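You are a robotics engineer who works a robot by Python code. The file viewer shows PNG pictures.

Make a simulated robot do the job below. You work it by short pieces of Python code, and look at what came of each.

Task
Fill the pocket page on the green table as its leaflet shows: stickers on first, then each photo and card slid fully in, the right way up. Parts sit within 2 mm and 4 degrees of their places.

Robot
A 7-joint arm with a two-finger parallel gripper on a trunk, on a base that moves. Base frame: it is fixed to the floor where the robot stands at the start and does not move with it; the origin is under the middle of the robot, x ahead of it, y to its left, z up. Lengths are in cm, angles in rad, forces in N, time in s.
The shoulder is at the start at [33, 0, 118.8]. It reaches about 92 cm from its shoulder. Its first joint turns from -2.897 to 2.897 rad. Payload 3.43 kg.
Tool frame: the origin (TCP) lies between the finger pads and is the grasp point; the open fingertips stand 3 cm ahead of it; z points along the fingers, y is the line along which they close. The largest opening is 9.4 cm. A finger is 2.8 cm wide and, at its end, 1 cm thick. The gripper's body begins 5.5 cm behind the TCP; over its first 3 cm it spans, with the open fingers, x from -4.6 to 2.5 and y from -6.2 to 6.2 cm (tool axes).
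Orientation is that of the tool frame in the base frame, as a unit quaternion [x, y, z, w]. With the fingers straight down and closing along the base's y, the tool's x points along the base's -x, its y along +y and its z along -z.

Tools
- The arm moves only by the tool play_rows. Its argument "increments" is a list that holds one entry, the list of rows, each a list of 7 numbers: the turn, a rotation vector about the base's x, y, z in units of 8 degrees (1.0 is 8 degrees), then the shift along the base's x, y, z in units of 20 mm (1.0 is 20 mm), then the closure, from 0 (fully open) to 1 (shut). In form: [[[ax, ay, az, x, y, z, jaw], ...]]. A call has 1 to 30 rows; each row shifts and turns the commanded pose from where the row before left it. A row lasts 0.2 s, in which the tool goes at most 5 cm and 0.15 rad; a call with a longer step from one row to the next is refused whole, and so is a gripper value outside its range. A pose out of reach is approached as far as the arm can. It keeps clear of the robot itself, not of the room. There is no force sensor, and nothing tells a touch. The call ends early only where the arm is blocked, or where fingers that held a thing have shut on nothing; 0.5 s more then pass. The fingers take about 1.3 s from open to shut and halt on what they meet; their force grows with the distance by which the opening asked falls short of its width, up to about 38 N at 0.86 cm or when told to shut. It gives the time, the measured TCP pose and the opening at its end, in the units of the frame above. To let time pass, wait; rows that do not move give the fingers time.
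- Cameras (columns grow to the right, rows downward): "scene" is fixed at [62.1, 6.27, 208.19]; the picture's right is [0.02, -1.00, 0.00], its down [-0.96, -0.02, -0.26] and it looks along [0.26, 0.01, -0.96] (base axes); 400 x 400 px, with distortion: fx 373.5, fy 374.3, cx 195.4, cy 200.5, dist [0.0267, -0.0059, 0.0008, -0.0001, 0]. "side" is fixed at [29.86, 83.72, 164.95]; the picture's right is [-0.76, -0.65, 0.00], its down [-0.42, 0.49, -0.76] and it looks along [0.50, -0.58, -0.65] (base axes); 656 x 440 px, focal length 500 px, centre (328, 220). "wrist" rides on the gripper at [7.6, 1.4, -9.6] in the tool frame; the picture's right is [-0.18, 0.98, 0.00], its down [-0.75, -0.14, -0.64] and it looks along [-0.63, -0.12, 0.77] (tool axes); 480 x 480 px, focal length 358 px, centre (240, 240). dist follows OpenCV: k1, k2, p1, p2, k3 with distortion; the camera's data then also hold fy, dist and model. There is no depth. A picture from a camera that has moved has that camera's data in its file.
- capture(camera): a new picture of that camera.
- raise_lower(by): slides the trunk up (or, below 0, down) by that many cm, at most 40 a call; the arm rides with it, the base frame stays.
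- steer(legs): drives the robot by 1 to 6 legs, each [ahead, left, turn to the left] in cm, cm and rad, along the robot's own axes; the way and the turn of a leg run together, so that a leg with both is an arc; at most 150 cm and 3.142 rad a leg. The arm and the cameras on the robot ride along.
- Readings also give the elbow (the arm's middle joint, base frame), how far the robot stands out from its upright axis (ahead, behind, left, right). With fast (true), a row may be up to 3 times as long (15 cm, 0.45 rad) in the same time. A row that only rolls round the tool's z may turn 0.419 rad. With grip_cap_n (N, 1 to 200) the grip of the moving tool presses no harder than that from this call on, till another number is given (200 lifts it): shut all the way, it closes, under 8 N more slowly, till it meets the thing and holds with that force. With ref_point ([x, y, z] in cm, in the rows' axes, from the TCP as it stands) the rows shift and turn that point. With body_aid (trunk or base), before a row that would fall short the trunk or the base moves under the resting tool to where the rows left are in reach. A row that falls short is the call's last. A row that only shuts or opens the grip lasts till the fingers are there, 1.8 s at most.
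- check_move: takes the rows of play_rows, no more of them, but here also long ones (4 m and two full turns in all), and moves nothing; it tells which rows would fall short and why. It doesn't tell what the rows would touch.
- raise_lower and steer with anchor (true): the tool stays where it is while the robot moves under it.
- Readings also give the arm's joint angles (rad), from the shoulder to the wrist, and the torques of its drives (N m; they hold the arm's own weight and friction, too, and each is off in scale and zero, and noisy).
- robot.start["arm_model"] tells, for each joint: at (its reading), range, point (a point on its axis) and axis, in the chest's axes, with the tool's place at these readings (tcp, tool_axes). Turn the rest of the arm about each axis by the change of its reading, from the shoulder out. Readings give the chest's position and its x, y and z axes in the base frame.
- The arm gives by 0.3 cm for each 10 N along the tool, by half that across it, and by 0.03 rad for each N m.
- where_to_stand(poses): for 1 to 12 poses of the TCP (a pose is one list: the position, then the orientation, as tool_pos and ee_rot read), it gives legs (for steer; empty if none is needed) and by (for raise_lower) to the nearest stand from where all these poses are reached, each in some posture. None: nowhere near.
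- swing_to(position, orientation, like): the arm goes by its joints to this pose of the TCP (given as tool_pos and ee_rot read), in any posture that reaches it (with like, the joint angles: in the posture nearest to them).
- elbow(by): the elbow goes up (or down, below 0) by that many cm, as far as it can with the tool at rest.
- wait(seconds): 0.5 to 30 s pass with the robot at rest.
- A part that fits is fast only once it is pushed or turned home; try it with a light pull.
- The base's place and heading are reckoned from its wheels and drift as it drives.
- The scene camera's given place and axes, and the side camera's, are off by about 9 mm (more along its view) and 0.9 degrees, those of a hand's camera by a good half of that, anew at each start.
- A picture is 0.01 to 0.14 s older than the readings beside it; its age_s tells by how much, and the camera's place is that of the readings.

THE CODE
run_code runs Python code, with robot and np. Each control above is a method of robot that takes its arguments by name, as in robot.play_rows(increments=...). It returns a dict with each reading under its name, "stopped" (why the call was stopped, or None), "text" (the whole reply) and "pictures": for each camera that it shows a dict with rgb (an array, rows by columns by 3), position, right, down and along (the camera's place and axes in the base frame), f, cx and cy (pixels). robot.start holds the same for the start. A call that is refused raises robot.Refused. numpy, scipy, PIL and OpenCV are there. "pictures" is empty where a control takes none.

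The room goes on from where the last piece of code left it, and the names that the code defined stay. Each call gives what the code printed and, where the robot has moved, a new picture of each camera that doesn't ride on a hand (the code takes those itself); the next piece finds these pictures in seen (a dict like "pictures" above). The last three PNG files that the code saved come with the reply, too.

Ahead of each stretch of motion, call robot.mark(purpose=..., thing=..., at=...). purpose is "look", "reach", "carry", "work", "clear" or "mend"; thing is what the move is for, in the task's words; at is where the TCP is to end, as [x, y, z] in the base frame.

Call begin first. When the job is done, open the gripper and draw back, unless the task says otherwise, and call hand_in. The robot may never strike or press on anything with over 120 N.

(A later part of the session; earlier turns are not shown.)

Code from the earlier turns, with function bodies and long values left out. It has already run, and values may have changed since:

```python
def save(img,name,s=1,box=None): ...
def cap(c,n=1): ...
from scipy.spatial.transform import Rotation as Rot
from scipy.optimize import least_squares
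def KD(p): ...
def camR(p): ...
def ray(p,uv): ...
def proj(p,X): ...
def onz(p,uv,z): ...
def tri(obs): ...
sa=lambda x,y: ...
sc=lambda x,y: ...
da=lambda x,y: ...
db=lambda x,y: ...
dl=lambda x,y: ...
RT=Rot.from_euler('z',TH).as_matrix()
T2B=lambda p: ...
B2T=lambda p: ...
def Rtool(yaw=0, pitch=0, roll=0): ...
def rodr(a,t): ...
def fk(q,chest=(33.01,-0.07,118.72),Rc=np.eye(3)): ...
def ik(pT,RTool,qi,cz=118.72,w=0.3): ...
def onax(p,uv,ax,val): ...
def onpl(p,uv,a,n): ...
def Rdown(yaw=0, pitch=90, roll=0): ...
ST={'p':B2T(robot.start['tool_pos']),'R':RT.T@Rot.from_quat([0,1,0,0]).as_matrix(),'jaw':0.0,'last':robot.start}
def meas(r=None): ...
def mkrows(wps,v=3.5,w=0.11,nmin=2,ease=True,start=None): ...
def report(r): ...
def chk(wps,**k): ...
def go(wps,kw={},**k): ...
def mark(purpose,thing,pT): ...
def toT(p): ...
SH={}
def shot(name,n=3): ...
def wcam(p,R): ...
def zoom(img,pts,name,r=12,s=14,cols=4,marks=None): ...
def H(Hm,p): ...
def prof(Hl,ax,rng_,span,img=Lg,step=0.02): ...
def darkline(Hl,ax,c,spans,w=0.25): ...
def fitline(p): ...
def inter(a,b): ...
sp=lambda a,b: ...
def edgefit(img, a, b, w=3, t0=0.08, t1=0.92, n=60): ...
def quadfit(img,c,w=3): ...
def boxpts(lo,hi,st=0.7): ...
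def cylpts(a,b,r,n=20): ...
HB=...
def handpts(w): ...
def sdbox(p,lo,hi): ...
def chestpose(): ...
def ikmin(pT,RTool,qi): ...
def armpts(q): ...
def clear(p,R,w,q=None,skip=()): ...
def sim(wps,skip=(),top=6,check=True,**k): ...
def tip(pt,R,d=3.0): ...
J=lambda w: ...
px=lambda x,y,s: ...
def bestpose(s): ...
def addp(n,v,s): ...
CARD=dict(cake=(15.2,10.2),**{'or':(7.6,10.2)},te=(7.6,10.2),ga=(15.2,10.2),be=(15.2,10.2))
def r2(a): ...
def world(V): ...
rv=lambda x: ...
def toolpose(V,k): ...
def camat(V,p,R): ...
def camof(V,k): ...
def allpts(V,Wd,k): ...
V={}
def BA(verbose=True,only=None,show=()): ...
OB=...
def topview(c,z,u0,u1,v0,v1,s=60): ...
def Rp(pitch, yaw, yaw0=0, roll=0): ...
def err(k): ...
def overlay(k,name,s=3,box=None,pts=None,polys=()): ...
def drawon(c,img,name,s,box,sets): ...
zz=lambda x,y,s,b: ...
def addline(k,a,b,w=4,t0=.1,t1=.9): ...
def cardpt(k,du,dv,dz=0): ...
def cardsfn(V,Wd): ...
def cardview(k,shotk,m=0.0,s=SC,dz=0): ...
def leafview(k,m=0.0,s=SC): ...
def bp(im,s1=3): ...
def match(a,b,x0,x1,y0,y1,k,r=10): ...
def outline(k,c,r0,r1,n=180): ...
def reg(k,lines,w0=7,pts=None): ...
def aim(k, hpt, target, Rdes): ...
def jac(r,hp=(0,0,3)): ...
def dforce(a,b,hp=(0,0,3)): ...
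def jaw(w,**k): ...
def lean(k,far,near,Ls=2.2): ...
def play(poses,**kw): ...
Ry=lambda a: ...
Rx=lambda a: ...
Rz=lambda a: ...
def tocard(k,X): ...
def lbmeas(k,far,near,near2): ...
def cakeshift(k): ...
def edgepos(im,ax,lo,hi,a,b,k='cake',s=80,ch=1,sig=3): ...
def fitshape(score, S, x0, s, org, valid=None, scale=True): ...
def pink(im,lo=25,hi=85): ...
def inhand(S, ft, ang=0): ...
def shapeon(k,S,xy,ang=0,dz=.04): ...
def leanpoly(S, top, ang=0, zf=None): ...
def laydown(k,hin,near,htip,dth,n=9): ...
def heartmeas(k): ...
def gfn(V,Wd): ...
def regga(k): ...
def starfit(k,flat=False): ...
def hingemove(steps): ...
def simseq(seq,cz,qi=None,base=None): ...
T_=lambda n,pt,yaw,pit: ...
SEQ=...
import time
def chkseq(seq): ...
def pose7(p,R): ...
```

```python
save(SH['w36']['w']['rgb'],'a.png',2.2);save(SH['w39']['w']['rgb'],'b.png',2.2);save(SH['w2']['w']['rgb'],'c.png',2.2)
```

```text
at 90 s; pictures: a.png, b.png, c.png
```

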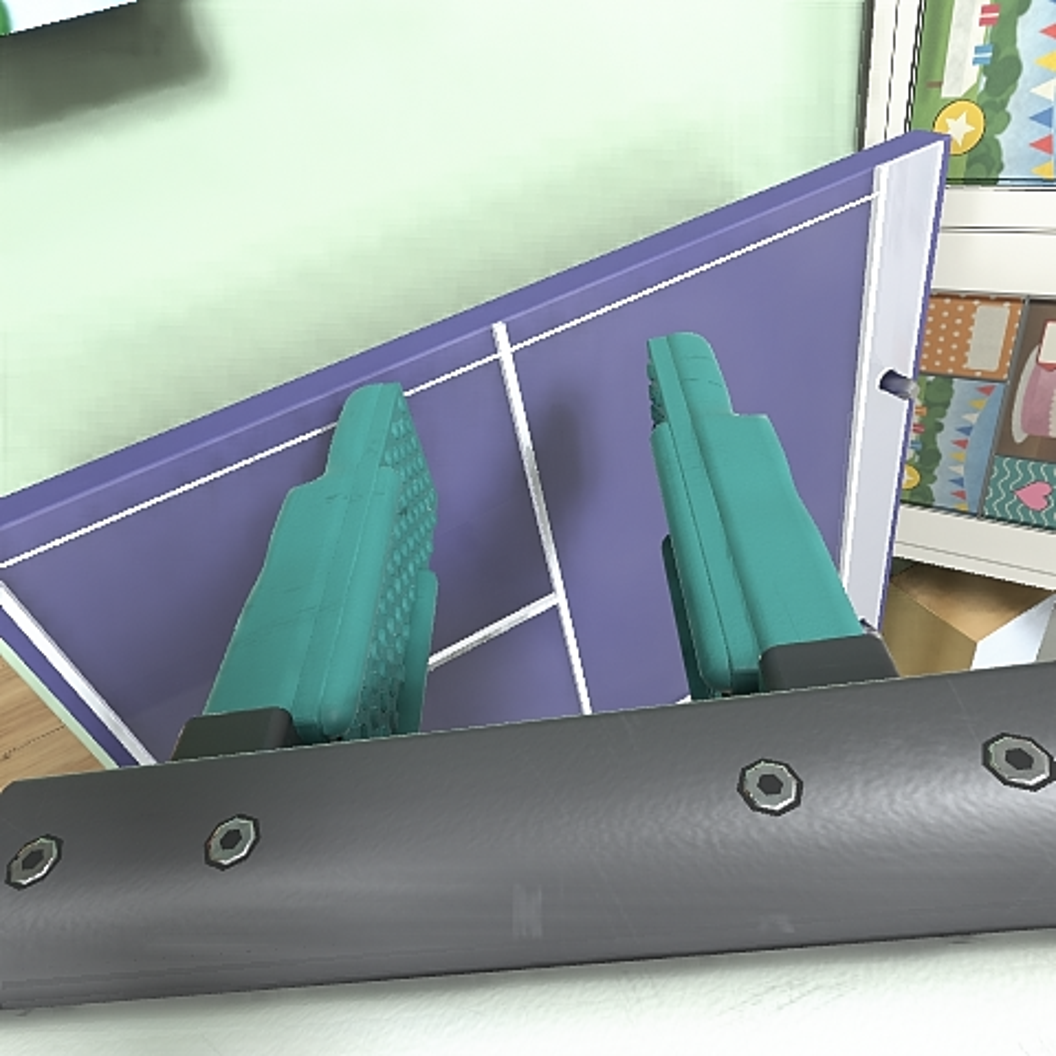

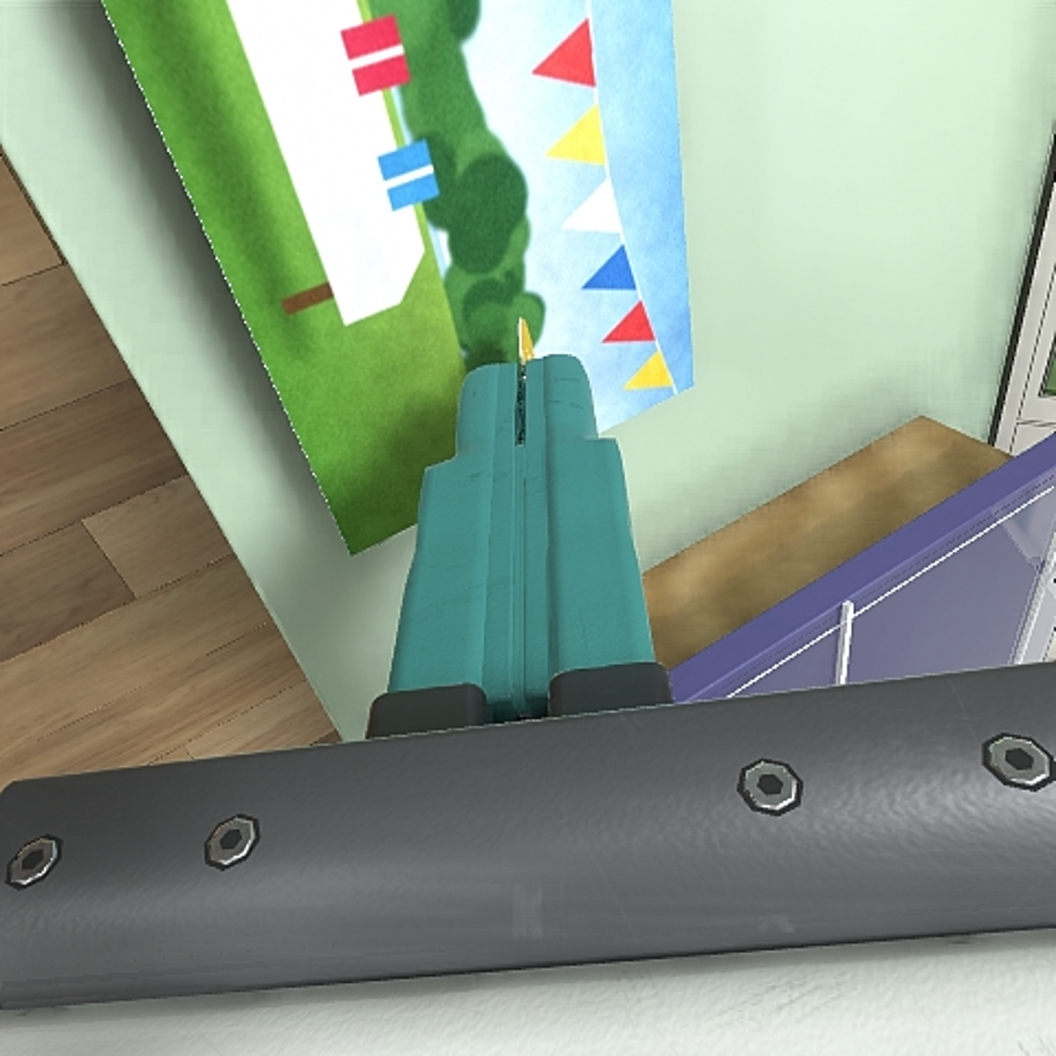

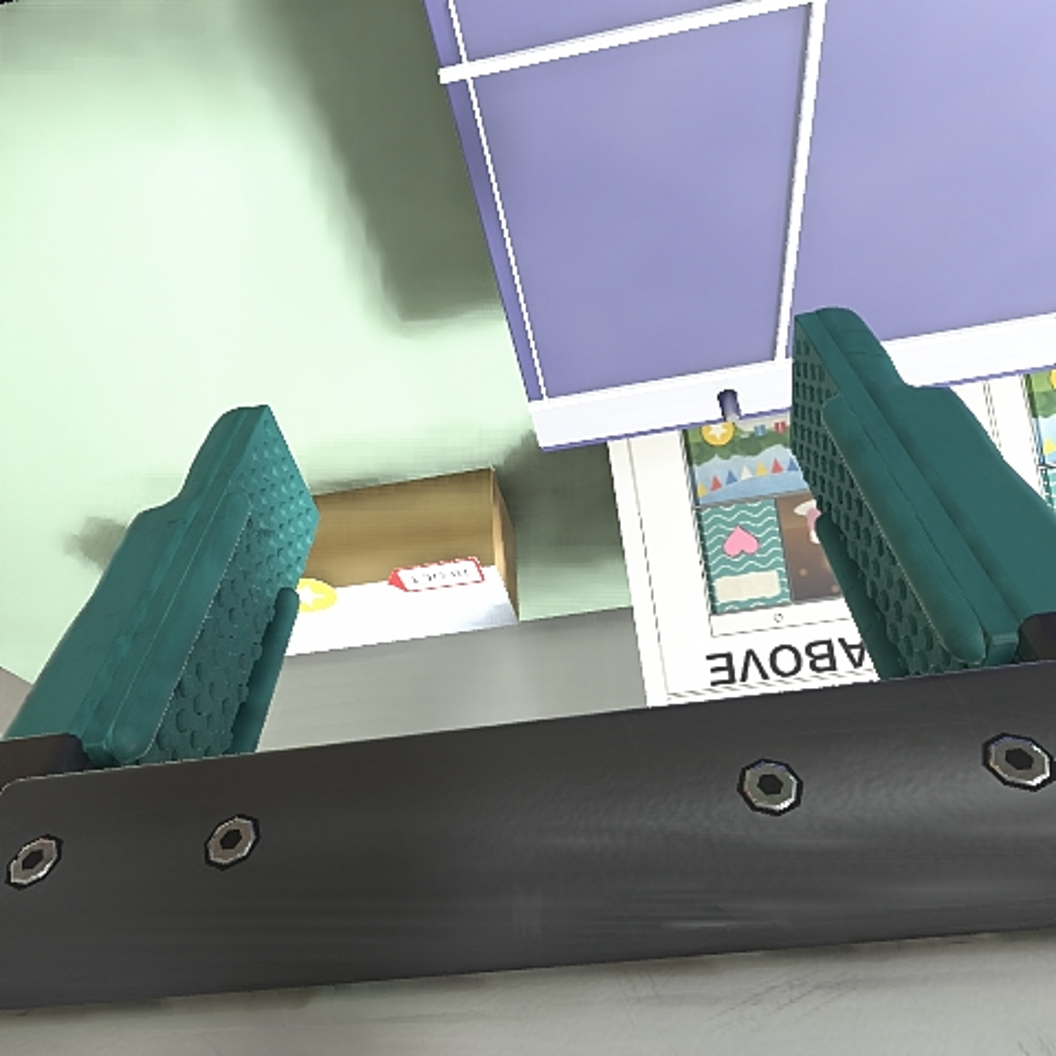

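```python
def simfrom(seq,q,verbose=True):
    q,e=ikmin(seq[0][1],seq[0][2],np.array(q,float));q,e=ikmin(seq[0][1],seq[0][2],q);s0=dict(p=seq[0][1],R=seq[0][2],jaw=0);print(f'{seq[0][0]:9s}',np.round(q,2),round(e,2))
    for nm,p,R in seq[1:]:
        rows,pp,RR=mkrows([(p,R)],start=s0,ease=False,v=3,w=0.1);em=0;dq=0
        for i in range(len(rows)):
            qn,e=ikmin(pp[i],RR[i].as_matrix(),q);em=max(em,e);dq=max(dq,np.abs(qn-q).max());q=qn
        cl=min((v,k) for k,v in clear(p,R,0,q).items() if k[0] not in('fup','flo'))
        print(f'{nm:9s}',np.round(q,2),'err',round(em,2),'dq',round(dq,2),cl[1],round(cl[0],1),'elbow',np.round(fk(q,*chestpose())[2][3]));s0=dict(p=p,R=R,jaw=0)
    return q
def P(nm,t,yw,pt): R=Rtool(yw,pt);return (nm,tip(t,R),R)
yl=-40;yr=0
FULL=[P('pre',[74.5,-26,83.6],yl,0),P('pick',[77,-28.5,83.45],yl,0),P('up',[77,-28.5,90],yl,0),P('mid',[80,-5,94],yl,5),P('in0',[88.9,16.6,91],yl,10),P('in0',[88.9,16.6,87.5],yl,10),P('in1',[88.9,3.7,87.5],yl,10),P('push',[92,6,87.4],yl,25),P('push',[92,3,87.4],yl,25),
 P('up',[80,20,90],-10,10),P('tepre',[73,29.7,83.5],yr,0),P('tepick',[76.8,29.7,83.45],yr,0),P('up',[76,20,93],yr,5),P('mid',[78,-15,93],yr,5),P('tein0',[88.9,-27.6,87.5],yr,10),P('tein1',[88.9,-23,87.5],yr,10),P('tepush',[93,-22,87.4],30,25),
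 P('up',[80,-40,90],0,10),P('orpick',[76.8,-48.3,83.45],yl,0),P('up',[76,-40,92],yl,0),P('mid',[74,-5,92],yl,0),P('orin',[78.3,9,87.5],yl,0),P('orin',[78.3,3.7,87.5],yl,0),P('orpush',[82,3,87.4],yl,25),
 P('gapre',[73,7,83.5],20,0),P('gapick',[76.6,9.8,83.45],20,0),P('up',[74,8,92],20,0),P('gain',[78.3,-35.6,87.5],20,0),P('gain',[78.3,-23,87.5],20,0),P('gapush',[82,-22,87.4],30,25)]
for qs in ([2.2,0.3,-2.4,1.9,1.85,1.0,0],[1.5,0.2,-1.6,1.9,1.7,1.0,0]):
    simfrom(FULL,qs);print()
```

```text
pre       [ 2.1   0.46 -2.5   2.24  2.04  0.99 -0.33] 0.0
pick      [ 2.08  0.4  -2.38  2.17  2.1   0.89 -0.38] err 0.0 dq 0.06 ('rail', 'table') 1.6 elbow [ 29. -12.  83.]
up        [ 2.06  0.38 -2.27  2.32  2.29  0.93 -0.61] err 0.0 dq 0.08 ('cam', 'board') 3.9 elbow [ 30. -12.  83.]
mid       [ 1.81 -0.02 -2.57  2.28  1.89  1.34 -0.78] err 0.0 dq 0.06 ('rail', 'board') 3.1 elbow [36.  3. 82.]
in0       [ 1.72 -0.6  -2.57  1.51  1.54  1.33 -0.51] err 0.0 dq 0.13 ('rail', 'garden') 4.2 elbow [39. 23. 90.]
in0       [ 1.73 -0.59 -2.57  1.43  1.53  1.32 -0.42] err 0.0 dq 0.05 ('rail', 'garden') 0.7 elbow [39. 22. 90.]
in1       [ 1.78 -0.35 -2.47  1.79  1.75  1.2  -0.61] err 0.0 dq 0.09 ('rail', 'garden') 0.7 elbow [38. 14. 85.]
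push      [ 1.84 -0.53 -2.42  1.72  1.93  1.27 -0.8 ] err 0.0 dq 0.07 ('rail', 'garden') 3.1 elbow [41. 20. 88.]
push      [ 1.86 -0.49 -2.39  1.78  1.99  1.26 -0.85] err 0.0 dq 0.03 ('rail', 'garden') 3.1 elbow [41. 18. 87.]
up        [ 1.52 -0.16 -2.57  2.05  2.03  1.16 -0.8 ] err 0.0 dq 0.06 ('rail', 'garden') 5.5 elbow [35.  9. 83.]
tepre     [ 1.24 -0.13 -2.57  1.79  1.69  1.07 -0.38] err 0.0 dq 0.09 ('rail', 'table') 9.1 elbow [32.  8. 82.]
tepick    [ 1.3  -0.19 -2.51  1.73  1.69  0.95 -0.39] err 0.0 dq 0.06 ('rail', 'table') 5.3 elbow [32. 10. 83.]
up        [ 1.34 -0.01 -2.45  2.24  2.14  1.09 -0.86] err 0.0 dq 0.12 ('rail', 'garden') 10.2 elbow [35.  3. 82.]
mid       [ 1.58  0.86 -2.01  2.45  2.86  0.75 -0.57] err 0.01 dq 0.11 ('rail', 'board') 7.7 elbow [ 36. -27.  93.]
tein0     [ 1.26  1.13 -1.85  1.96  2.86  0.52 -0.17] err 0.01 dq 0.09 ('rail', 'cake') 0.7 elbow [ 46. -31. 102.]
tein1     [ 1.22  1.09 -1.85  2.02  2.86  0.63 -0.21] err 0.0 dq 0.06 ('body', 'board') -0.5 elbow [ 48. -29. 100.]
tepush    [ 0.93  1.58 -2.01  1.71  2.85  0.01  0.24] err 0.01 dq 0.15 ('rail', 'cake') 3.1 elbow [ 58. -28. 117.]
up        [ 1.56  1.32 -1.92  2.    2.7   0.26  0.11] err 0.0 dq 0.08 ('rail', 'cake') 6.1 elbow [ 37. -36. 108.]
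orpick    [ 1.67  0.82 -1.91  1.92  2.34  0.82 -0.01] err 0.0 dq 0.09 ('rail', 'table') 1.8 elbow [ 34. -27.  92.]
up        [ 1.67  0.85 -1.91  2.26  2.51  1.08 -0.26] err 0.0 dq 0.09 ('rail', 'cake') 6.2 elbow [ 34. -27.  93.]
mid       [ 1.34  0.23 -2.35  2.34  1.77  1.57 -0.6 ] err 0.0 dq 0.07 ('rail', 'board') 7.7 elbow [37. -5. 82.]
orin      [ 1.35 -0.21 -2.37  1.86  1.49  1.41 -0.44] err 0.0 dq 0.09 ('rail', 'garden') 2.5 elbow [33. 10. 83.]
orin      [ 1.35 -0.07 -2.34  1.99  1.59  1.41 -0.47] err 0.0 dq 0.07 ('rail', 'garden') 2.5 elbow [34.  6. 82.]
orpush    [ 1.51 -0.28 -2.22  2.08  1.99  1.44 -0.85] err 0.0 dq 0.09 ('rail', 'garden') 3.1 elbow [35. 13. 84.]
gapre     [ 1.4   0.66 -2.47  2.3   2.19  0.66 -0.28] err 0.0 dq 0.1 ('rail', 'table') 7.8 elbow [ 39. -20.  88.]
gapick    [ 1.28  0.56 -2.32  2.21  2.28  0.63 -0.37] err 0.0 dq 0.08 ('rail', 'table') 4.2 elbow [ 41. -16.  86.]
up        [ 1.24  0.68 -2.22  2.47  2.53  0.8  -0.54] err 0.0 dq 0.07 ('rail', 'table') 9.8 elbow [ 43. -20.  88.]
gain      [ 1.7   0.95 -1.75  1.81  2.52 -0.44 -0.02] err 0.0 dq 0.09 ('rail', 'table') 3.6 elbow [ 33. -30.  97.]
gain      [ 1.68  0.97 -1.98  2.09  2.51 -0.07 -0.08] err 0.0 dq 0.07 ('rail', 'table') 3.6 elbow [ 33. -30.  97.]
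gapush    [ 1.18  1.6  -2.06  2.05  2.85  0.11  0.14] err 0.0 dq 0.14 ('rail', 'cake') 3.3 elbow [ 50. -33. 118.]

pre       [ 1.69  0.63 -2.32  2.24  2.08  1.26 -0.2 ] 0.0
pick      [ 1.65  0.6  -2.2   2.17  2.14  1.18 -0.2 ] err 0.0 dq 0.06 ('rail', 'table') 1.6 elbow [ 34. -20.  87.]
up        [ 1.63  0.62 -2.08  2.33  2.28  1.22 -0.38] err 0.0 dq 0.06 ('cam', 'board') 3.9 elbow [ 35. -20.  87.]
mid       [ 1.35 -0.03 -2.1   2.28  1.88  1.32 -0.79] err 0.0 dq 0.09 ('rail', 'board') 3.1 elbow [35.  4. 82.]
in0       [ 1.59 -0.67 -2.33  1.51  1.42  1.21 -0.5 ] err 0.0 dq 0.13 ('rail', 'garden') 4.2 elbow [36. 25. 91.]
in0       [ 1.6  -0.65 -2.33  1.43  1.41  1.21 -0.4 ] err 0.0 dq 0.05 ('rail', 'garden') 0.7 elbow [36. 24. 91.]
in1       [ 1.59 -0.42 -2.2   1.79  1.68  1.09 -0.63] err 0.0 dq 0.09 ('rail', 'garden') 0.7 elbow [36. 17. 86.]
push      [ 1.68 -0.61 -2.17  1.72  1.85  1.14 -0.84] err 0.0 dq 0.08 ('rail', 'garden') 3.1 elbow [39. 22. 90.]
push      [ 1.7  -0.57 -2.14  1.78  1.91  1.13 -0.9 ] err 0.0 dq 0.03 ('rail', 'garden') 3.1 elbow [39. 21. 89.]
up        [ 1.29 -0.2  -2.3   2.05  2.02  1.11 -0.82] err 0.0 dq 0.07 ('rail', 'garden') 5.5 elbow [33. 10. 83.]
tepre     [ 1.14 -0.14 -2.44  1.79  1.67  1.05 -0.38] err 0.0 dq 0.09 ('rail', 'table') 9.1 elbow [32.  8. 82.]
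tepick    [ 1.2  -0.21 -2.39  1.73  1.67  0.93 -0.39] err 0.0 dq 0.06 ('rail', 'table') 5.3 elbow [32. 10. 83.]
up        [ 1.23 -0.01 -2.33  2.24  2.14  1.09 -0.86] err 0.0 dq 0.12 ('rail', 'garden') 10.2 elbow [35.  3. 82.]
mid       [ 1.58  0.86 -2.01  2.45  2.86  0.75 -0.57] err 0.0 dq 0.08 ('rail', 'board') 7.7 elbow [ 36. -27.  93.]
tein0     [ 1.26  1.13 -1.85  1.96  2.86  0.52 -0.17] err 0.01 dq 0.09 ('rail', 'cake') 0.7 elbow [ 46. -31. 102.]
tein1     [ 1.22  1.09 -1.85  2.02  2.86  0.63 -0.21] err 0.0 dq 0.06 ('body', 'board') -0.5 elbow [ 48. -29. 100.]
tepush    [ 0.93  1.58 -2.01  1.71  2.85  0.01  0.24] err 0.01 dq 0.15 ('rail', 'cake') 3.1 elbow [ 58. -28. 117.]
up        [ 1.56  1.32 -1.92  2.    2.7   0.26  0.11] err 0.0 dq 0.08 ('rail', 'cake') 6.1 elbow [ 37. -36. 108.]
orpick    [ 1.67  0.82 -1.91  1.92  2.34  0.82 -0.01] err 0.0 dq 0.09 ('rail', 'table') 1.8 elbow [ 34. -27.  92.]
up        [ 1.67  0.85 -1.91  2.26  2.51  1.08 -0.26] err 0.0 dq 0.09 ('rail', 'cake') 6.2 elbow [ 34. -27.  93.]
mid       [ 1.34  0.23 -2.35  2.34  1.77  1.57 -0.6 ] err 0.0 dq 0.07 ('rail', 'board') 7.7 elbow [37. -5. 82.]
orin      [ 1.35 -0.21 -2.37  1.86  1.49  1.41 -0.44] err 0.0 dq 0.09 ('rail', 'garden') 2.5 elbow [33. 10. 83.]
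orin      [ 1.35 -0.07 -2.34  1.99  1.59  1.41 -0.47] err 0.0 dq 0.07 ('rail', 'garden') 2.5 elbow [34.  6. 82.]
orpush    [ 1.51 -0.28 -2.22  2.08  1.99  1.44 -0.85] err 0.0 dq 0.09 ('rail', 'garden') 3.1 elbow [35. 13. 84.]
gapre     [ 1.4   0.66 -2.47  2.3   2.19  0.66 -0.28] err 0.0 dq 0.1 ('rail', 'table') 7.8 elbow [ 39. -20.  88.]
gapick    [ 1.28  0.56 -2.32  2.21  2.28  0.63 -0.37] err 0.0 dq 0.08 ('rail', 'table') 4.2 elbow [ 41. -16.  86.]
up        [ 1.24  0.68 -2.22  2.47  2.53  0.8  -0.54] err 0.0 dq 0.07 ('rail', 'table') 9.8 elbow [ 43. -20.  88.]
gain      [ 1.7   0.95 -1.75  1.81  2.52 -0.44 -0.02] err 0.0 dq 0.09 ('rail', 'table') 3.6 elbow [ 33. -30.  97.]
gain      [ 1.68  0.97 -1.98  2.09  2.51 -0.07 -0.08] err 0.0 dq 0.07 ('rail', 'table') 3.6 elbow [ 33. -30.  97.]
gapush    [ 1.18  1.6  -2.06  2.05  2.85  0.11  0.14] err 0.0 dq 0.14 ('rail', 'cake') 3.3 elbow [ 50. -33. 118.]
at 90 s; pictures: none, as the robot has not moved
```

```python
qn=np.array(ST['last']['joint angles'])
def fkT(q):
    p,R,pts=fk(q,*chestpose());return B2T(p),RT.T@R,B2T(pts)
print(fkT(qn)[0],ST['p'])
pre=P('pre',[73.6,-25.6,85.5],-40,10)
for seed in ([2.2,0.3,-2.4,1.9,1.85,1.0,0],[1.5,0.2,-1.6,1.9,1.7,1.0,0],[1.2,0.9,-2,2.3,2.3,1.5,0]):
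    qe,e=ikmin(pre[1],pre[2],np.array(seed));qe,e=ikmin(pre[1],pre[2],qe);print(qe,e)
    for t in np.linspace(0,1,11):
        q=qn+(qe-qn)*t;p,R,pts=fkT(q);cl=min((v,k) for k,v in clear(p,R,2,q).items())
        print(round(t,1),np.round(p,1),np.round(R[:,2],2),np.round(R[:,1],2),'wrist',np.round(pts[5]),cl[1],round(cl[0],1))
```

```text
[78.128 11.719 89.107] [78.08  11.754 89.396]
[ 2.052  0.478 -2.379  2.381  2.373  1.122 -0.584] 1.1891122447253615e-05
0.0 [78.1 11.7 89.1] [ 0.07 -0.   -1.  ] [1.   0.04 0.07] wrist [ 77.  12. 110.] ('flo', 'garden') 2.5
0.1 [76.  11.7 85.3] [-0.05  0.29 -0.96] [0.95 0.31 0.04] wrist [ 77.   6. 105.] ('fup', 'garden') -1.5
0.2 [74.  12.2 84. ] [-0.1   0.58 -0.81] [0.87 0.44 0.21] wrist [ 76.   0. 100.] ('fup', 'garden') -0.5
0.3 [73.1 12.5 85.1] [-0.04  0.83 -0.56] [0.79 0.37 0.48] wrist [74. -4. 97.] ('motor', 'board') 0.3
0.4 [73.8 11.5 87.9] [ 0.14  0.95 -0.27] [0.67 0.11 0.73] wrist [71. -8. 93.] ('motor', 'board') 0.4
0.5 [75.8  8.3 91.1] [0.4  0.92 0.02] [ 0.45 -0.21  0.87] wrist [ 68. -11.  91.] ('motor', 'board') 0.6
0.6 [78.   2.7 93.7] [0.67 0.71 0.23] [ 0.14 -0.42  0.9 ] wrist [ 64. -12.  89.] ('motor', 'board') 0.8
0.7 [79.3 -4.8 94.5] [0.87 0.37 0.32] [-0.14 -0.43  0.89] wrist [ 61. -12.  88.] ('rail', 'board') 0.5
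0.8 [ 78.6 -12.7  93.2] [ 0.96 -0.03  0.26] [-0.26 -0.3   0.92] wrist [ 59. -12.  88.] ('rail', 'board') 2.0
0.9 [ 75.8 -19.4  90.1] [ 0.92 -0.39  0.09] [-0.16 -0.15  0.98] wrist [ 57. -11.  88.] ('flo', 'board') 0.2
1.0 [ 71.3 -23.7  86. ] [ 0.75 -0.63 -0.17] [ 0.13 -0.11  0.98] wrist [ 56. -11.  90.] ('flo', 'table') 3.5
[ 1.672  0.653 -2.21   2.38   2.379  1.356 -0.385] 1.3124091253981703e-05
0.0 [78.1 11.7 89.1] [ 0.07 -0.   -1.  ] [1.   0.04 0.07] wrist [ 77.  12. 110.] ('flo', 'garden') 2.5
0.1 [76.3 13.5 86.4] [-0.03  0.31 -0.95] [0.95 0.31 0.07] wrist [ 77.   7. 106.] ('fup', 'garden') -0.3
0.2 [74.6 15.2 86.3] [-0.08  0.61 -0.79] [0.86 0.44 0.25] wrist [ 76.   3. 102.] ('fup', 'garden') -0.1
0.3 [74.  16.  88.3] [-0.03  0.85 -0.53] [0.77 0.36 0.52] wrist [75. -1. 99.] ('flo', 'garden') 2.5
0.4 [75.  15.1 91.7] [ 0.12  0.97 -0.23] [0.65 0.1  0.75] wrist [73. -5. 96.] ('motor', 'board') 2.4
0.5 [77.2 11.7 95.2] [0.35 0.93 0.06] [ 0.45 -0.23  0.86] wrist [70. -7. 94.] ('motor', 'board') 2.8
0.6 [79.6  5.7 97.5] [0.62 0.74 0.27] [ 0.16 -0.46  0.87] wrist [67. -9. 92.] ('body', 'board') 2.6
0.7 [81.2 -2.2 97.7] [0.84 0.41 0.35] [-0.12 -0.49  0.86] wrist [ 64. -11.  91.] ('body', 'board') 2.2
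0.8 [ 80.6 -10.8  95.5] [0.96 0.02 0.29] [-0.26 -0.36  0.9 ] wrist [ 61. -11.  90.] ('rail', 'board') 1.1
0.9 [ 77.3 -18.5  91.3] [ 0.93 -0.36  0.09] [-0.17 -0.19  0.97] wrist [ 58. -11.  89.] ('flo', 'board') 0.9
1.0 [ 71.3 -23.7  86. ] [ 0.75 -0.63 -0.17] [ 0.13 -0.11  0.98] wrist [ 56. -11.  90.] ('flo', 'table') 3.5
[ 1.316  0.919 -2.156  2.368  2.468  1.652 -0.115] 1.5504779487621658e-06
0.0 [78.1 11.7 89.1] [ 0.07 -0.   -1.  ] [1.   0.04 0.07] wrist [ 77.  12. 110.] ('flo', 'garden') 2.5
0.1 [76.3 15.2 87.4] [-0.02  0.33 -0.94] [0.95 0.31 0.09] wrist [ 77.   8. 107.] ('flo', 'garden') 0.6
0.2 [74.5 18.1 88.2] [-0.08  0.63 -0.77] [0.86 0.44 0.27] wrist [ 76.   5. 104.] ('fup', 'garden') 1.9
0.3 [73.9 19.7 91. ] [-0.06  0.86 -0.5 ] [0.77 0.36 0.53] wrist [ 75.   2. 101.] ('flo', 'garden') 4.9
0.4 [74.8 19.1 94.8] [ 0.07  0.98 -0.19] [0.68 0.09 0.73] wrist [73. -1. 99.] ('wrist', 'board') 6.2
0.5 [77.2 15.9 98.3] [0.29 0.95 0.09] [ 0.52 -0.24  0.82] wrist [71. -4. 96.] ('motor', 'board') 5.7
0.6 [ 80.3   9.9 100.2] [0.57 0.77 0.29] [ 0.27 -0.5   0.82] wrist [69. -6. 94.] ('body', 'board') 4.7
0.7 [82.4  1.7 99.6] [0.82 0.47 0.34] [-0.01 -0.58  0.81] wrist [66. -8. 93.] ('body', 'board') 3.5
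0.8 [82.3 -7.7 96.4] [0.96 0.08 0.26] [-0.19 -0.47  0.86] wrist [63. -9. 91.] ('body', 'board') 1.6
0.9 [ 78.7 -16.6  91.5] [ 0.95 -0.31  0.06] [-0.15 -0.27  0.95] wrist [ 59. -10.  90.] ('flo', 'board') 1.0
1.0 [ 71.3 -23.7  86. ] [ 0.75 -0.63 -0.17] [ 0.13 -0.11  0.98] wrist [ 56. -11.  90.] ('flo', 'table') 3.5
at 90 s; pictures: none, as the robot has not moved
```

```python
pre=P('pre',[73.2,-26.2,86.0],-38,12)
qe,e=ikmin(pre[1],pre[2],np.array([1.6,0.7,-2.15,2.38,2.35,1.35,-0.35]));qe,e=ikmin(pre[1],pre[2],qe);print(qe,e)
ts=np.linspace(0,1,15)
def qpath(a,ts): return qn+(qe-qn)*ts[:,None]+np.sin(np.pi*ts)[:,None]*a[:7]+np.sin(2*np.pi*ts)[:,None]*a[7:14]+np.sin(3*np.pi*ts)[:,None]*a[14:]
HPs=np.concatenate([v[::5] for v in handpts(2.5).values()])
def fastclear(p,R):
    X=HPs@R.T+p;return min(sdbox(X,*OB[o]).min() for o in ('table','board','garden','cake','teal'))
def fo(a):
    Q=qpath(a,ts);PRs=[fkT(q) for q in Q];ps=np.array([x[0] for x in PRs]);Rs=Rot.from_matrix([x[1] for x in PRs])
    c=np.array([fastclear(x[0],x[1]) for x in PRs]);need=np.minimum(5.5,np.minimum(2.4+ts*25,3.4+(1-ts)*15))
    return np.r_[np.diff(Q,axis=0).ravel()*6,np.diff(ps,axis=0).ravel()*0.5,(Rs[1:]*Rs[:-1].inv()).as_rotvec().ravel()*12,3*np.maximum(0,need-c),30*np.maximum(0,Q[:,3]-2.48),30*np.maximum(0,Q[:,6]-2.93),30*np.maximum(0,-1.95-Q[:,5]),30*np.maximum(0,-2.45-Q[:,2]),30*np.maximum(0,Q[:,4]-2.7)]
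t0=time.time();so=least_squares(fo,np.zeros(21),max_nfev=25);print(time.time()-t0)
for t,q in zip(ts,qpath(so.x,ts)):
    p,R,pts=fkT(q);cl=min((v,k) for k,v in clear(p,R,2.5,q).items())
    print(round(t,2),np.round(q,2),np.round(p,1),np.round(R[:,2],2),np.round(R[:,1],2),cl[1],round(cl[0],1))
```

```text
[ 1.634  0.732 -2.166  2.413  2.482  1.373 -0.369] 1.7889640511514923e-06
1.9388201236724854
0.0 [ 0.13  0.99 -1.37  1.96  1.01 -1.93  2.92] [78.1 11.7 89.1] [ 0.07 -0.   -1.  ] [1.   0.04 0.07] ('flo', 'garden') 2.5
0.07 [ 0.34  1.06 -1.44  2.11  1.02 -1.66  2.84] [79.5  9.4 92.3] [ 0.19  0.24 -0.95] [0.97 0.07 0.22] ('flo', 'garden') 5.2
0.14 [ 0.55  1.11 -1.52  2.24  1.04 -1.39  2.74] [79.5  6.6 95.1] [ 0.29  0.42 -0.86] [0.93 0.09 0.36] ('flo', 'board') 5.4
0.21 [ 0.75  1.16 -1.6   2.32  1.07 -1.12  2.6 ] [79.1  3.2 96.8] [ 0.35  0.57 -0.75] [0.87 0.09 0.48] ('flo', 'board') 5.4
0.29 [ 0.94  1.21 -1.69  2.35  1.12 -0.85  2.42] [78.7 -0.9 97.4] [ 0.41  0.67 -0.62] [0.8  0.06 0.59] ('flo', 'board') 5.9
0.36 [ 1.11  1.26 -1.79  2.34  1.2  -0.58  2.2 ] [78.4 -5.4 97.1] [ 0.47  0.73 -0.49] [0.71 0.01 0.7 ] ('flo', 'board') 5.8
0.43 [ 1.24  1.32 -1.89  2.33  1.34 -0.32  1.95] [ 77.6 -10.1  96.6] [ 0.56  0.75 -0.36] [ 0.61 -0.07  0.79] ('flo', 'board') 5.5
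0.5 [ 1.34  1.39 -2.    2.33  1.51 -0.06  1.68] [ 76.5 -14.5  96.3] [ 0.67  0.71 -0.23] [ 0.48 -0.17  0.86] ('flo', 'board') 5.5
0.57 [ 1.41  1.46 -2.09  2.35  1.73  0.19  1.4 ] [ 75.  -18.3  96.1] [ 0.79  0.61 -0.12] [ 0.33 -0.26  0.91] ('flo', 'board') 5.6
0.64 [ 1.45  1.5  -2.17  2.4   1.95  0.43  1.12] [ 73.4 -21.3  95.8] [ 0.89  0.44 -0.05] [ 0.2  -0.3   0.93] ('flo', 'board') 5.5
0.71 [ 1.48  1.49 -2.22  2.45  2.15  0.66  0.83] [ 71.9 -23.5  95. ] [ 0.97  0.24 -0.02] [ 0.09 -0.29  0.95] ('flo', 'board') 5.5
0.79 [ 1.5   1.41 -2.24  2.49  2.31  0.86  0.55] [ 70.7 -24.8  93.5] [ 1.    0.02 -0.02] [ 0.03 -0.23  0.97] ('flo', 'board') 5.3
0.86 [ 1.54  1.24 -2.23  2.49  2.41  1.04  0.25] [ 70.2 -25.3  91.6] [ 0.98 -0.2  -0.04] [ 0.01 -0.16  0.99] ('flo', 'board') 4.8
0.93 [ 1.58  1.01 -2.21  2.46  2.46  1.21 -0.06] [ 70.4 -25.3  89.3] [ 0.9  -0.42 -0.09] [ 0.05 -0.12  0.99] ('flo', 'cake') 4.7
1.0 [ 1.63  0.73 -2.17  2.41  2.48  1.37 -0.37] [ 70.9 -24.4  86.6] [ 0.77 -0.6  -0.21] [ 0.16 -0.13  0.98] ('flo', 'cake') 3.6
at 90 s; pictures: none, as the robot has not moved
```

```python
def seqfrom(a,n):
    tt=np.linspace(0,1,n+1)[1:];S=[]
    p0,R0,_=fkT(qn);dp=ST['p']-p0;dr=Rot.from_matrix(ST['R']@R0.T).as_rotvec()
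    for t,q in zip(tt,qpath(a,tt)):
        p,R,_=fkT(q);S.append((f'{t:.2f}',p+dp*(1-t),rv(dr*(1-t))@R))
    return S
S=seqfrom(so.x,22)
simseq(S+FULL[:7],118.65)
chkseq(S+FULL[:7])
```

```text
0.05      [ 0.24  0.96 -1.35  2.06  0.96 -1.83  2.83] err 0.0 dq 0.05 ('rail', 'board') 9.6
0.09      [ 0.35  0.92 -1.32  2.15  0.94 -1.73  2.73] err 0.0 dq 0.05 ('rail', 'board') 9.7
0.14      [ 0.45  0.87 -1.31  2.23  0.94 -1.65  2.62] err 0.0 dq 0.06 ('rail', 'board') 10.2
0.18      [ 0.56  0.81 -1.29  2.29  0.96 -1.57  2.49] err 0.0 dq 0.06 ('rail', 'board') 10.6
0.23      [ 0.68  0.75 -1.28  2.32  0.99 -1.5   2.36] err 0.0 dq 0.07 ('rail', 'board') 10.5
0.27      [ 0.79  0.68 -1.28  2.34  1.05 -1.44  2.2 ] err 0.0 dq 0.08 ('rail', 'board') 10.1
0.32      [ 0.91  0.62 -1.27  2.35  1.11 -1.39  2.04] err 0.0 dq 0.08 ('rail', 'board') 9.3
0.36      [ 1.03  0.54 -1.27  2.34  1.18 -1.35  1.88] err 0.0 dq 0.08 ('rail', 'board') 8.4
0.41      [ 1.14  0.47 -1.26  2.33  1.24 -1.33  1.71] err 0.0 dq 0.08 ('rail', 'board') 7.5
0.45      [ 1.26  0.38 -1.26  2.32  1.3  -1.32  1.57] err 0.0 dq 0.07 ('rail', 'board') 7.0
0.50      [ 1.38  0.28 -1.25  2.32  1.33 -1.33  1.44] err 0.0 dq 0.06 ('rail', 'board') 6.9
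0.55      [ 1.49  0.15 -1.23  2.34  1.32 -1.36  1.33] err 0.0 dq 0.06 ('rail', 'board') 7.2
0.59      [ 1.56  0.01 -1.18  2.36  1.28 -1.41  1.24] err 0.0 dq 0.07 ('rail', 'board') 8.0
0.64      [ 1.59 -0.13 -1.11  2.39  1.21 -1.44  1.15] err 0.0 dq 0.07 ('rail', 'board') 9.1
0.68      [ 1.59 -0.26 -1.03  2.43  1.13 -1.44  1.06] err 0.0 dq 0.06 ('rail', 'board') 10.3
0.73      [ 1.58 -0.37 -0.97  2.47  1.04 -1.4   0.96] err 0.0 dq 0.06 ('rail', 'board') 11.3
0.77      [ 1.56 -0.47 -0.93  2.49  0.94 -1.33  0.85] err 0.0 dq 0.05 ('rail', 'board') 11.8
0.82      [ 1.54 -0.57 -0.9   2.5   0.84 -1.22  0.74] err 0.0 dq 0.06 ('rail', 'board') 11.7
0.86      [ 1.53 -0.67 -0.91  2.49  0.73 -1.09  0.64] err 0.0 dq 0.07 ('rail', 'table') 10.9
0.91      [ 1.53 -0.78 -0.93  2.46  0.61 -0.93  0.54] err 0.0 dq 0.08 ('rail', 'table') 9.6
0.95      [ 1.57 -0.89 -0.97  2.42  0.48 -0.78  0.45] err 0.0 dq 0.08 ('rail', 'table') 8.2
1.00      [ 1.63 -1.03 -1.01  2.36  0.33 -0.63  0.38] err 0.0 dq 0.08 ('rail', 'table') 7.0
pre       [ 1.35 -0.78 -0.92  2.19  0.67 -0.22  0.32] err 0.01 dq 0.23 ('rail', 'table') 4.1
pick      [ 1.49 -0.74 -1.01  2.12  0.65 -0.26  0.32] err 0.0 dq 0.07 ('rail', 'table') 1.6
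up        [ 1.61 -0.89 -1.12  2.27  0.47 -0.43  0.35] err 0.0 dq 0.09 ('cam', 'board') 3.9
mid       [ 1.1  -0.95 -1.22  2.28  1.74  0.29 -1.06] err 1.71 dq 1.43 ('rail', 'board') 3.1
in0       [ 1.41 -0.94 -1.86  1.48  1.04  0.91 -0.37] err 0.02 dq 0.25 ('rail', 'garden') 4.2
in0       [ 1.43 -0.89 -1.87  1.4   1.03  0.94 -0.28] err 0.0 dq 0.04 ('rail', 'garden') 0.7
in1       [ 1.35 -0.85 -1.59  1.79  1.28  0.6  -0.57] err 0.01 dq 0.15 ('rail', 'garden') 0.7
would fall short: row 26, 27, 28, 29 (row 26: joint 2 at its end (1 is at the shoulder); short by 7.3 cm and 0.035 rad; another posture of the arm reaches the last pose; with body_aid the robot looks for a place from which the rows are in reach)
at 90 s; pictures: scene, side
```

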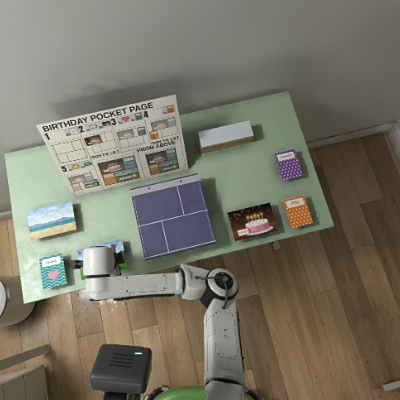

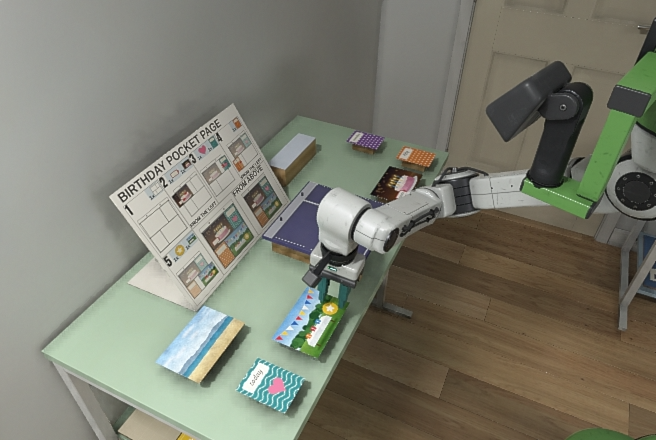

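```python
def track(q,s0,p,R):
    rows,pp,RR=mkrows([(p,R)],start=s0,ease=False,v=2,w=0.06)
    for i in range(len(rows)): q,e=ikmin(pp[i],RR[i].as_matrix(),q)
    return q,e
def swingsim(qa,qb,w=2.5,n=13):
    pa,pb=fkT(qa)[0],fkT(qb)[0]
    for t in np.linspace(0,1,n):
        q=qa+(qb-qa)*t;p,R,pts=fkT(q);cl=min((v,k) for k,v in clear(p,R,w,q).items())
        s=np.clip((p-pa)@(pb-pa)/((pb-pa)@(pb-pa)),0,1)
        print(round(t,2),np.round(p,1),'dev',round(np.linalg.norm(p-pa-s*(pb-pa)),1),np.round(R[:,2],2),cl[1],round(cl[0],1),'elbow',np.round(pts[3]))
RA=Rtool(5,65);pA=np.array([77.5,6,98.]);qA,e=track(qn,dict(ST),pA,RA);print(qA,e)
B=P('B',[75.5,-27,94.5],-28,22)
for seed in ([1.6,0.8,-2.1,2.38,2.6,1.35,-0.5],[1.45,1.0,-2.0,2.38,2.6,1.35,-0.3]):
    qB,e=ikmin(B[1],B[2],np.array(seed));qB,e=ikmin(B[1],B[2],qB);print(qB,e)
    swingsim(qA,qB)
    simfrom([B]+FULL[:7],qB)
```

```text
[ 0.333  1.053 -1.422  2.32   0.788 -1.953  2.901] 0.0008214037953596852
[ 1.572  0.638 -1.81   2.522  2.862  1.394 -0.752] 4.093761712195245
0.0 [77.5  6.  98. ] dev 0.0 [ 0.42  0.04 -0.91] ('flo', 'board') 7.1 elbow [ 61. -24. 101.]
0.08 [75.2  8.9 95.5] dev 4.4 [ 0.27  0.31 -0.91] ('flo', 'board') 7.0 elbow [ 58. -26. 100.]
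0.17 [72.6 11.7 95.3] dev 8.0 [ 0.13  0.58 -0.81] ('flo', 'garden') 8.6 elbow [ 56. -29.  98.]
0.25 [70.5 13.7 97.3] dev 10.5 [ 0.03  0.8  -0.6 ] ('flo', 'garden') 11.3 elbow [ 53. -30.  97.]
0.33 [ 69.6  14.5 101. ] dev 12.0 [ 0.02  0.95 -0.31] ('motor', 'board') 13.1 elbow [ 51. -32.  96.]
0.42 [ 70.3  13.3 105.5] dev 12.8 [0.1  0.99 0.01] ('body', 'board') 14.2 elbow [ 48. -33.  95.]
0.5 [ 72.3  10.  109.7] dev 13.4 [0.27 0.92 0.29] ('wrist', 'board') 14.4 elbow [ 45. -33.  94.]
0.58 [ 75.1   4.7 112.3] dev 14.6 [0.48 0.73 0.49] ('wrist', 'board') 14.7 elbow [ 42. -34.  93.]
0.67 [ 77.7  -2.  112.8] dev 15.7 [0.69 0.45 0.56] ('wrist', 'board') 14.5 elbow [ 39. -34.  92.]
0.75 [ 79.3  -9.2 110.7] dev 14.9 [0.86 0.14 0.5 ] ('body', 'board') 13.5 elbow [ 37. -33.  91.]
0.83 [ 79.2 -15.9 106.3] dev 11.9 [ 0.94 -0.16  0.3 ] ('body', 'board') 11.7 elbow [ 34. -33.  90.]
0.92 [ 77.1 -21.1 100.5] dev 6.8 [ 0.92 -0.39  0.02] ('rail', 'board') 9.1 elbow [ 32. -32.  89.]
1.0 [ 73.  -24.1  94.3] dev 0.0 [ 0.8  -0.52 -0.29] ('flo', 'board') 4.8 elbow [ 30. -30.  88.]
B         [ 1.57  0.64 -1.81  2.52  2.86  1.39 -0.75] 4.09
pre       [ 1.59  0.68 -2.29  2.24  2.1   1.35 -0.16] err 0.9 dq 0.22 ('rail', 'table') 4.1 elbow [ 35. -22.  88.]
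pick      [ 1.55  0.67 -2.18  2.17  2.16  1.27 -0.15] err 0.0 dq 0.06 ('rail', 'table') 1.6 elbow [ 36. -21.  88.]
up        [ 1.54  0.7  -2.07  2.32  2.29  1.31 -0.32] err 0.0 dq 0.06 ('cam', 'board') 3.9 elbow [ 37. -22.  89.]
mid       [ 1.18 -0.04 -1.92  2.28  1.88  1.31 -0.79] err 0.0 dq 0.13 ('rail', 'board') 3.1 elbow [35.  4. 82.]
in0       [ 1.54 -0.71 -2.24  1.5   1.37  1.16 -0.49] err 0.0 dq 0.13 ('rail', 'garden') 4.2 elbow [35. 26. 92.]
in0       [ 1.56 -0.68 -2.25  1.42  1.36  1.16 -0.39] err 0.0 dq 0.05 ('rail', 'garden') 0.7 elbow [36. 25. 91.]
in1       [ 1.52 -0.46 -2.09  1.79  1.65  1.04 -0.63] err 0.0 dq 0.09 ('rail', 'garden') 0.7 elbow [35. 18. 86.]
[ 1.572  0.638 -1.81   2.522  2.862  1.394 -0.751] 4.093762330151035
0.0 [77.5  6.  98. ] dev 0.0 [ 0.42  0.04 -0.91] ('flo', 'board') 7.1 elbow [ 61. -24. 101.]
0.08 [75.2  8.9 95.5] dev 4.4 [ 0.27  0.31 -0.91] ('flo', 'board') 7.0 elbow [ 58. -26. 100.]
0.17 [72.6 11.7 95.3] dev 8.0 [ 0.13  0.58 -0.81] ('flo', 'garden') 8.6 elbow [ 56. -29.  98.]
0.25 [70.5 13.7 97.3] dev 10.5 [ 0.03  0.8  -0.6 ] ('flo', 'garden') 11.3 elbow [ 53. -30.  97.]
0.33 [ 69.6  14.5 101. ] dev 12.0 [ 0.02  0.95 -0.31] ('motor', 'board') 13.1 elbow [ 51. -32.  96.]
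0.42 [ 70.3  13.3 105.5] dev 12.8 [0.1  0.99 0.01] ('body', 'board') 14.2 elbow [ 48. -33.  95.]
0.5 [ 72.3  10.  109.7] dev 13.4 [0.27 0.92 0.29] ('wrist', 'board') 14.4 elbow [ 45. -33.  94.]
0.58 [ 75.1   4.7 112.3] dev 14.6 [0.48 0.73 0.49] ('wrist', 'board') 14.7 elbow [ 42. -34.  93.]
0.67 [ 77.7  -2.  112.8] dev 15.7 [0.69 0.45 0.56] ('wrist', 'board') 14.5 elbow [ 39. -34.  92.]
0.75 [ 79.3  -9.2 110.7] dev 14.9 [0.86 0.14 0.5 ] ('body', 'board') 13.5 elbow [ 37. -33.  91.]
0.83 [ 79.2 -15.9 106.3] dev 11.9 [ 0.94 -0.16  0.3 ] ('body', 'board') 11.7 elbow [ 34. -33.  90.]
0.92 [ 77.1 -21.1 100.5] dev 6.8 [ 0.92 -0.39  0.02] ('rail', 'board') 9.1 elbow [ 32. -32.  89.]
1.0 [ 73.  -24.1  94.3] dev 0.0 [ 0.8  -0.52 -0.29] ('flo', 'board') 4.8 elbow [ 30. -30.  88.]
B         [ 1.57  0.64 -1.81  2.52  2.86  1.39 -0.75] 4.09
pre       [ 1.59  0.68 -2.29  2.24  2.1   1.35 -0.16] err 0.9 dq 0.22 ('rail', 'table') 4.1 elbow [ 35. -22.  88.]
pick      [ 1.55  0.67 -2.18  2.17  2.16  1.27 -0.15] err 0.0 dq 0.06 ('rail', 'table') 1.6 elbow [ 36. -21.  88.]
up        [ 1.54  0.7  -2.07  2.32  2.29  1.31 -0.32] err 0.0 dq 0.06 ('cam', 'board') 3.9 elbow [ 37. -22.  89.]
mid       [ 1.18 -0.04 -1.92  2.28  1.88  1.31 -0.79] err 0.0 dq 0.13 ('rail', 'board') 3.1 elbow [35.  4. 82.]
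in0       [ 1.54 -0.71 -2.24  1.5   1.37  1.16 -0.49] err 0.0 dq 0.13 ('rail', 'garden') 4.2 elbow [35. 26. 92.]
in0       [ 1.56 -0.68 -2.25  1.42  1.36  1.16 -0.39] err 0.0 dq 0.05 ('rail', 'garden') 0.7 elbow [36. 25. 91.]
in1       [ 1.52 -0.46 -2.09  1.79  1.65  1.04 -0.63] err 0.0 dq 0.09 ('rail', 'garden') 0.7 elbow [35. 18. 86.]
at 90 s; pictures: none, as the robot has not moved
```

```python
im=SH['w54']['s']['rgb'];save(np.clip(im*1.5,0,255),'a.png',6,(0,250,170,400))
cS=camof(V,'S');cD=camof(V,'D')
for z in (0,20,40,60,80,90):
    X=onz(cS,(49,347),z);print(z,X,proj(cD,X))
save(SH['w1']['w']['rgb'],'b.png',1.5)
print([(k,np.round(camof(V,k)['along'],1).tolist()) for k in SH if 'w' in SH[k]][::3])
```

```text
0 [55.954 68.274  0.   ] [[309.755 760.552]]
20 [56.479 60.728 20.   ] [[322.702 705.388]]
40 [57.005 53.182 40.   ] [[337.683 641.56 ]]
60 [57.531 45.637 60.   ] [[355.218 566.854]]
80 [58.056 38.091 80.   ] [[376.018 478.23 ]]
90 [58.319 34.318 90.   ] [[387.943 427.424]]
[('start', [0.6, -0.3, -0.8]), ('w3', [0.9, -0.1, -0.5]), ('w6', [0.9, -0.4, -0.3]), ('w9', [0.4, -0.4, -0.8]), ('w12', [0.4, -0.4, -0.8]), ('w15', [0.2, -0.4, -0.9]), ('w18', [-0.1, -0.4, -0.9]), ('w21', [-0.2, -0.4, -0.9]), ('w24', [-0.0, -0.6, -0.8]), ('w27', [0.7, -0.6, -0.3]), ('w30', [0.3, -0.6, -0.7]), ('w33', [-0.1, -0.6, -0.8]), ('w36', [0.3, -0.6, -0.7]), ('w39', [0.3, -0.6, -0.7]), ('w42', [-0.1, -0.6, -0.8]), ('w45', [-0.1, -0.6, -0.8]), ('w48', [-0.1, -0.6, -0.8]), ('w51', [-0.1, -0.6, -0.8]), ('w54', [-0.0, -0.6, -0.8])]
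at 90 s; pictures: a.png, b.png
```

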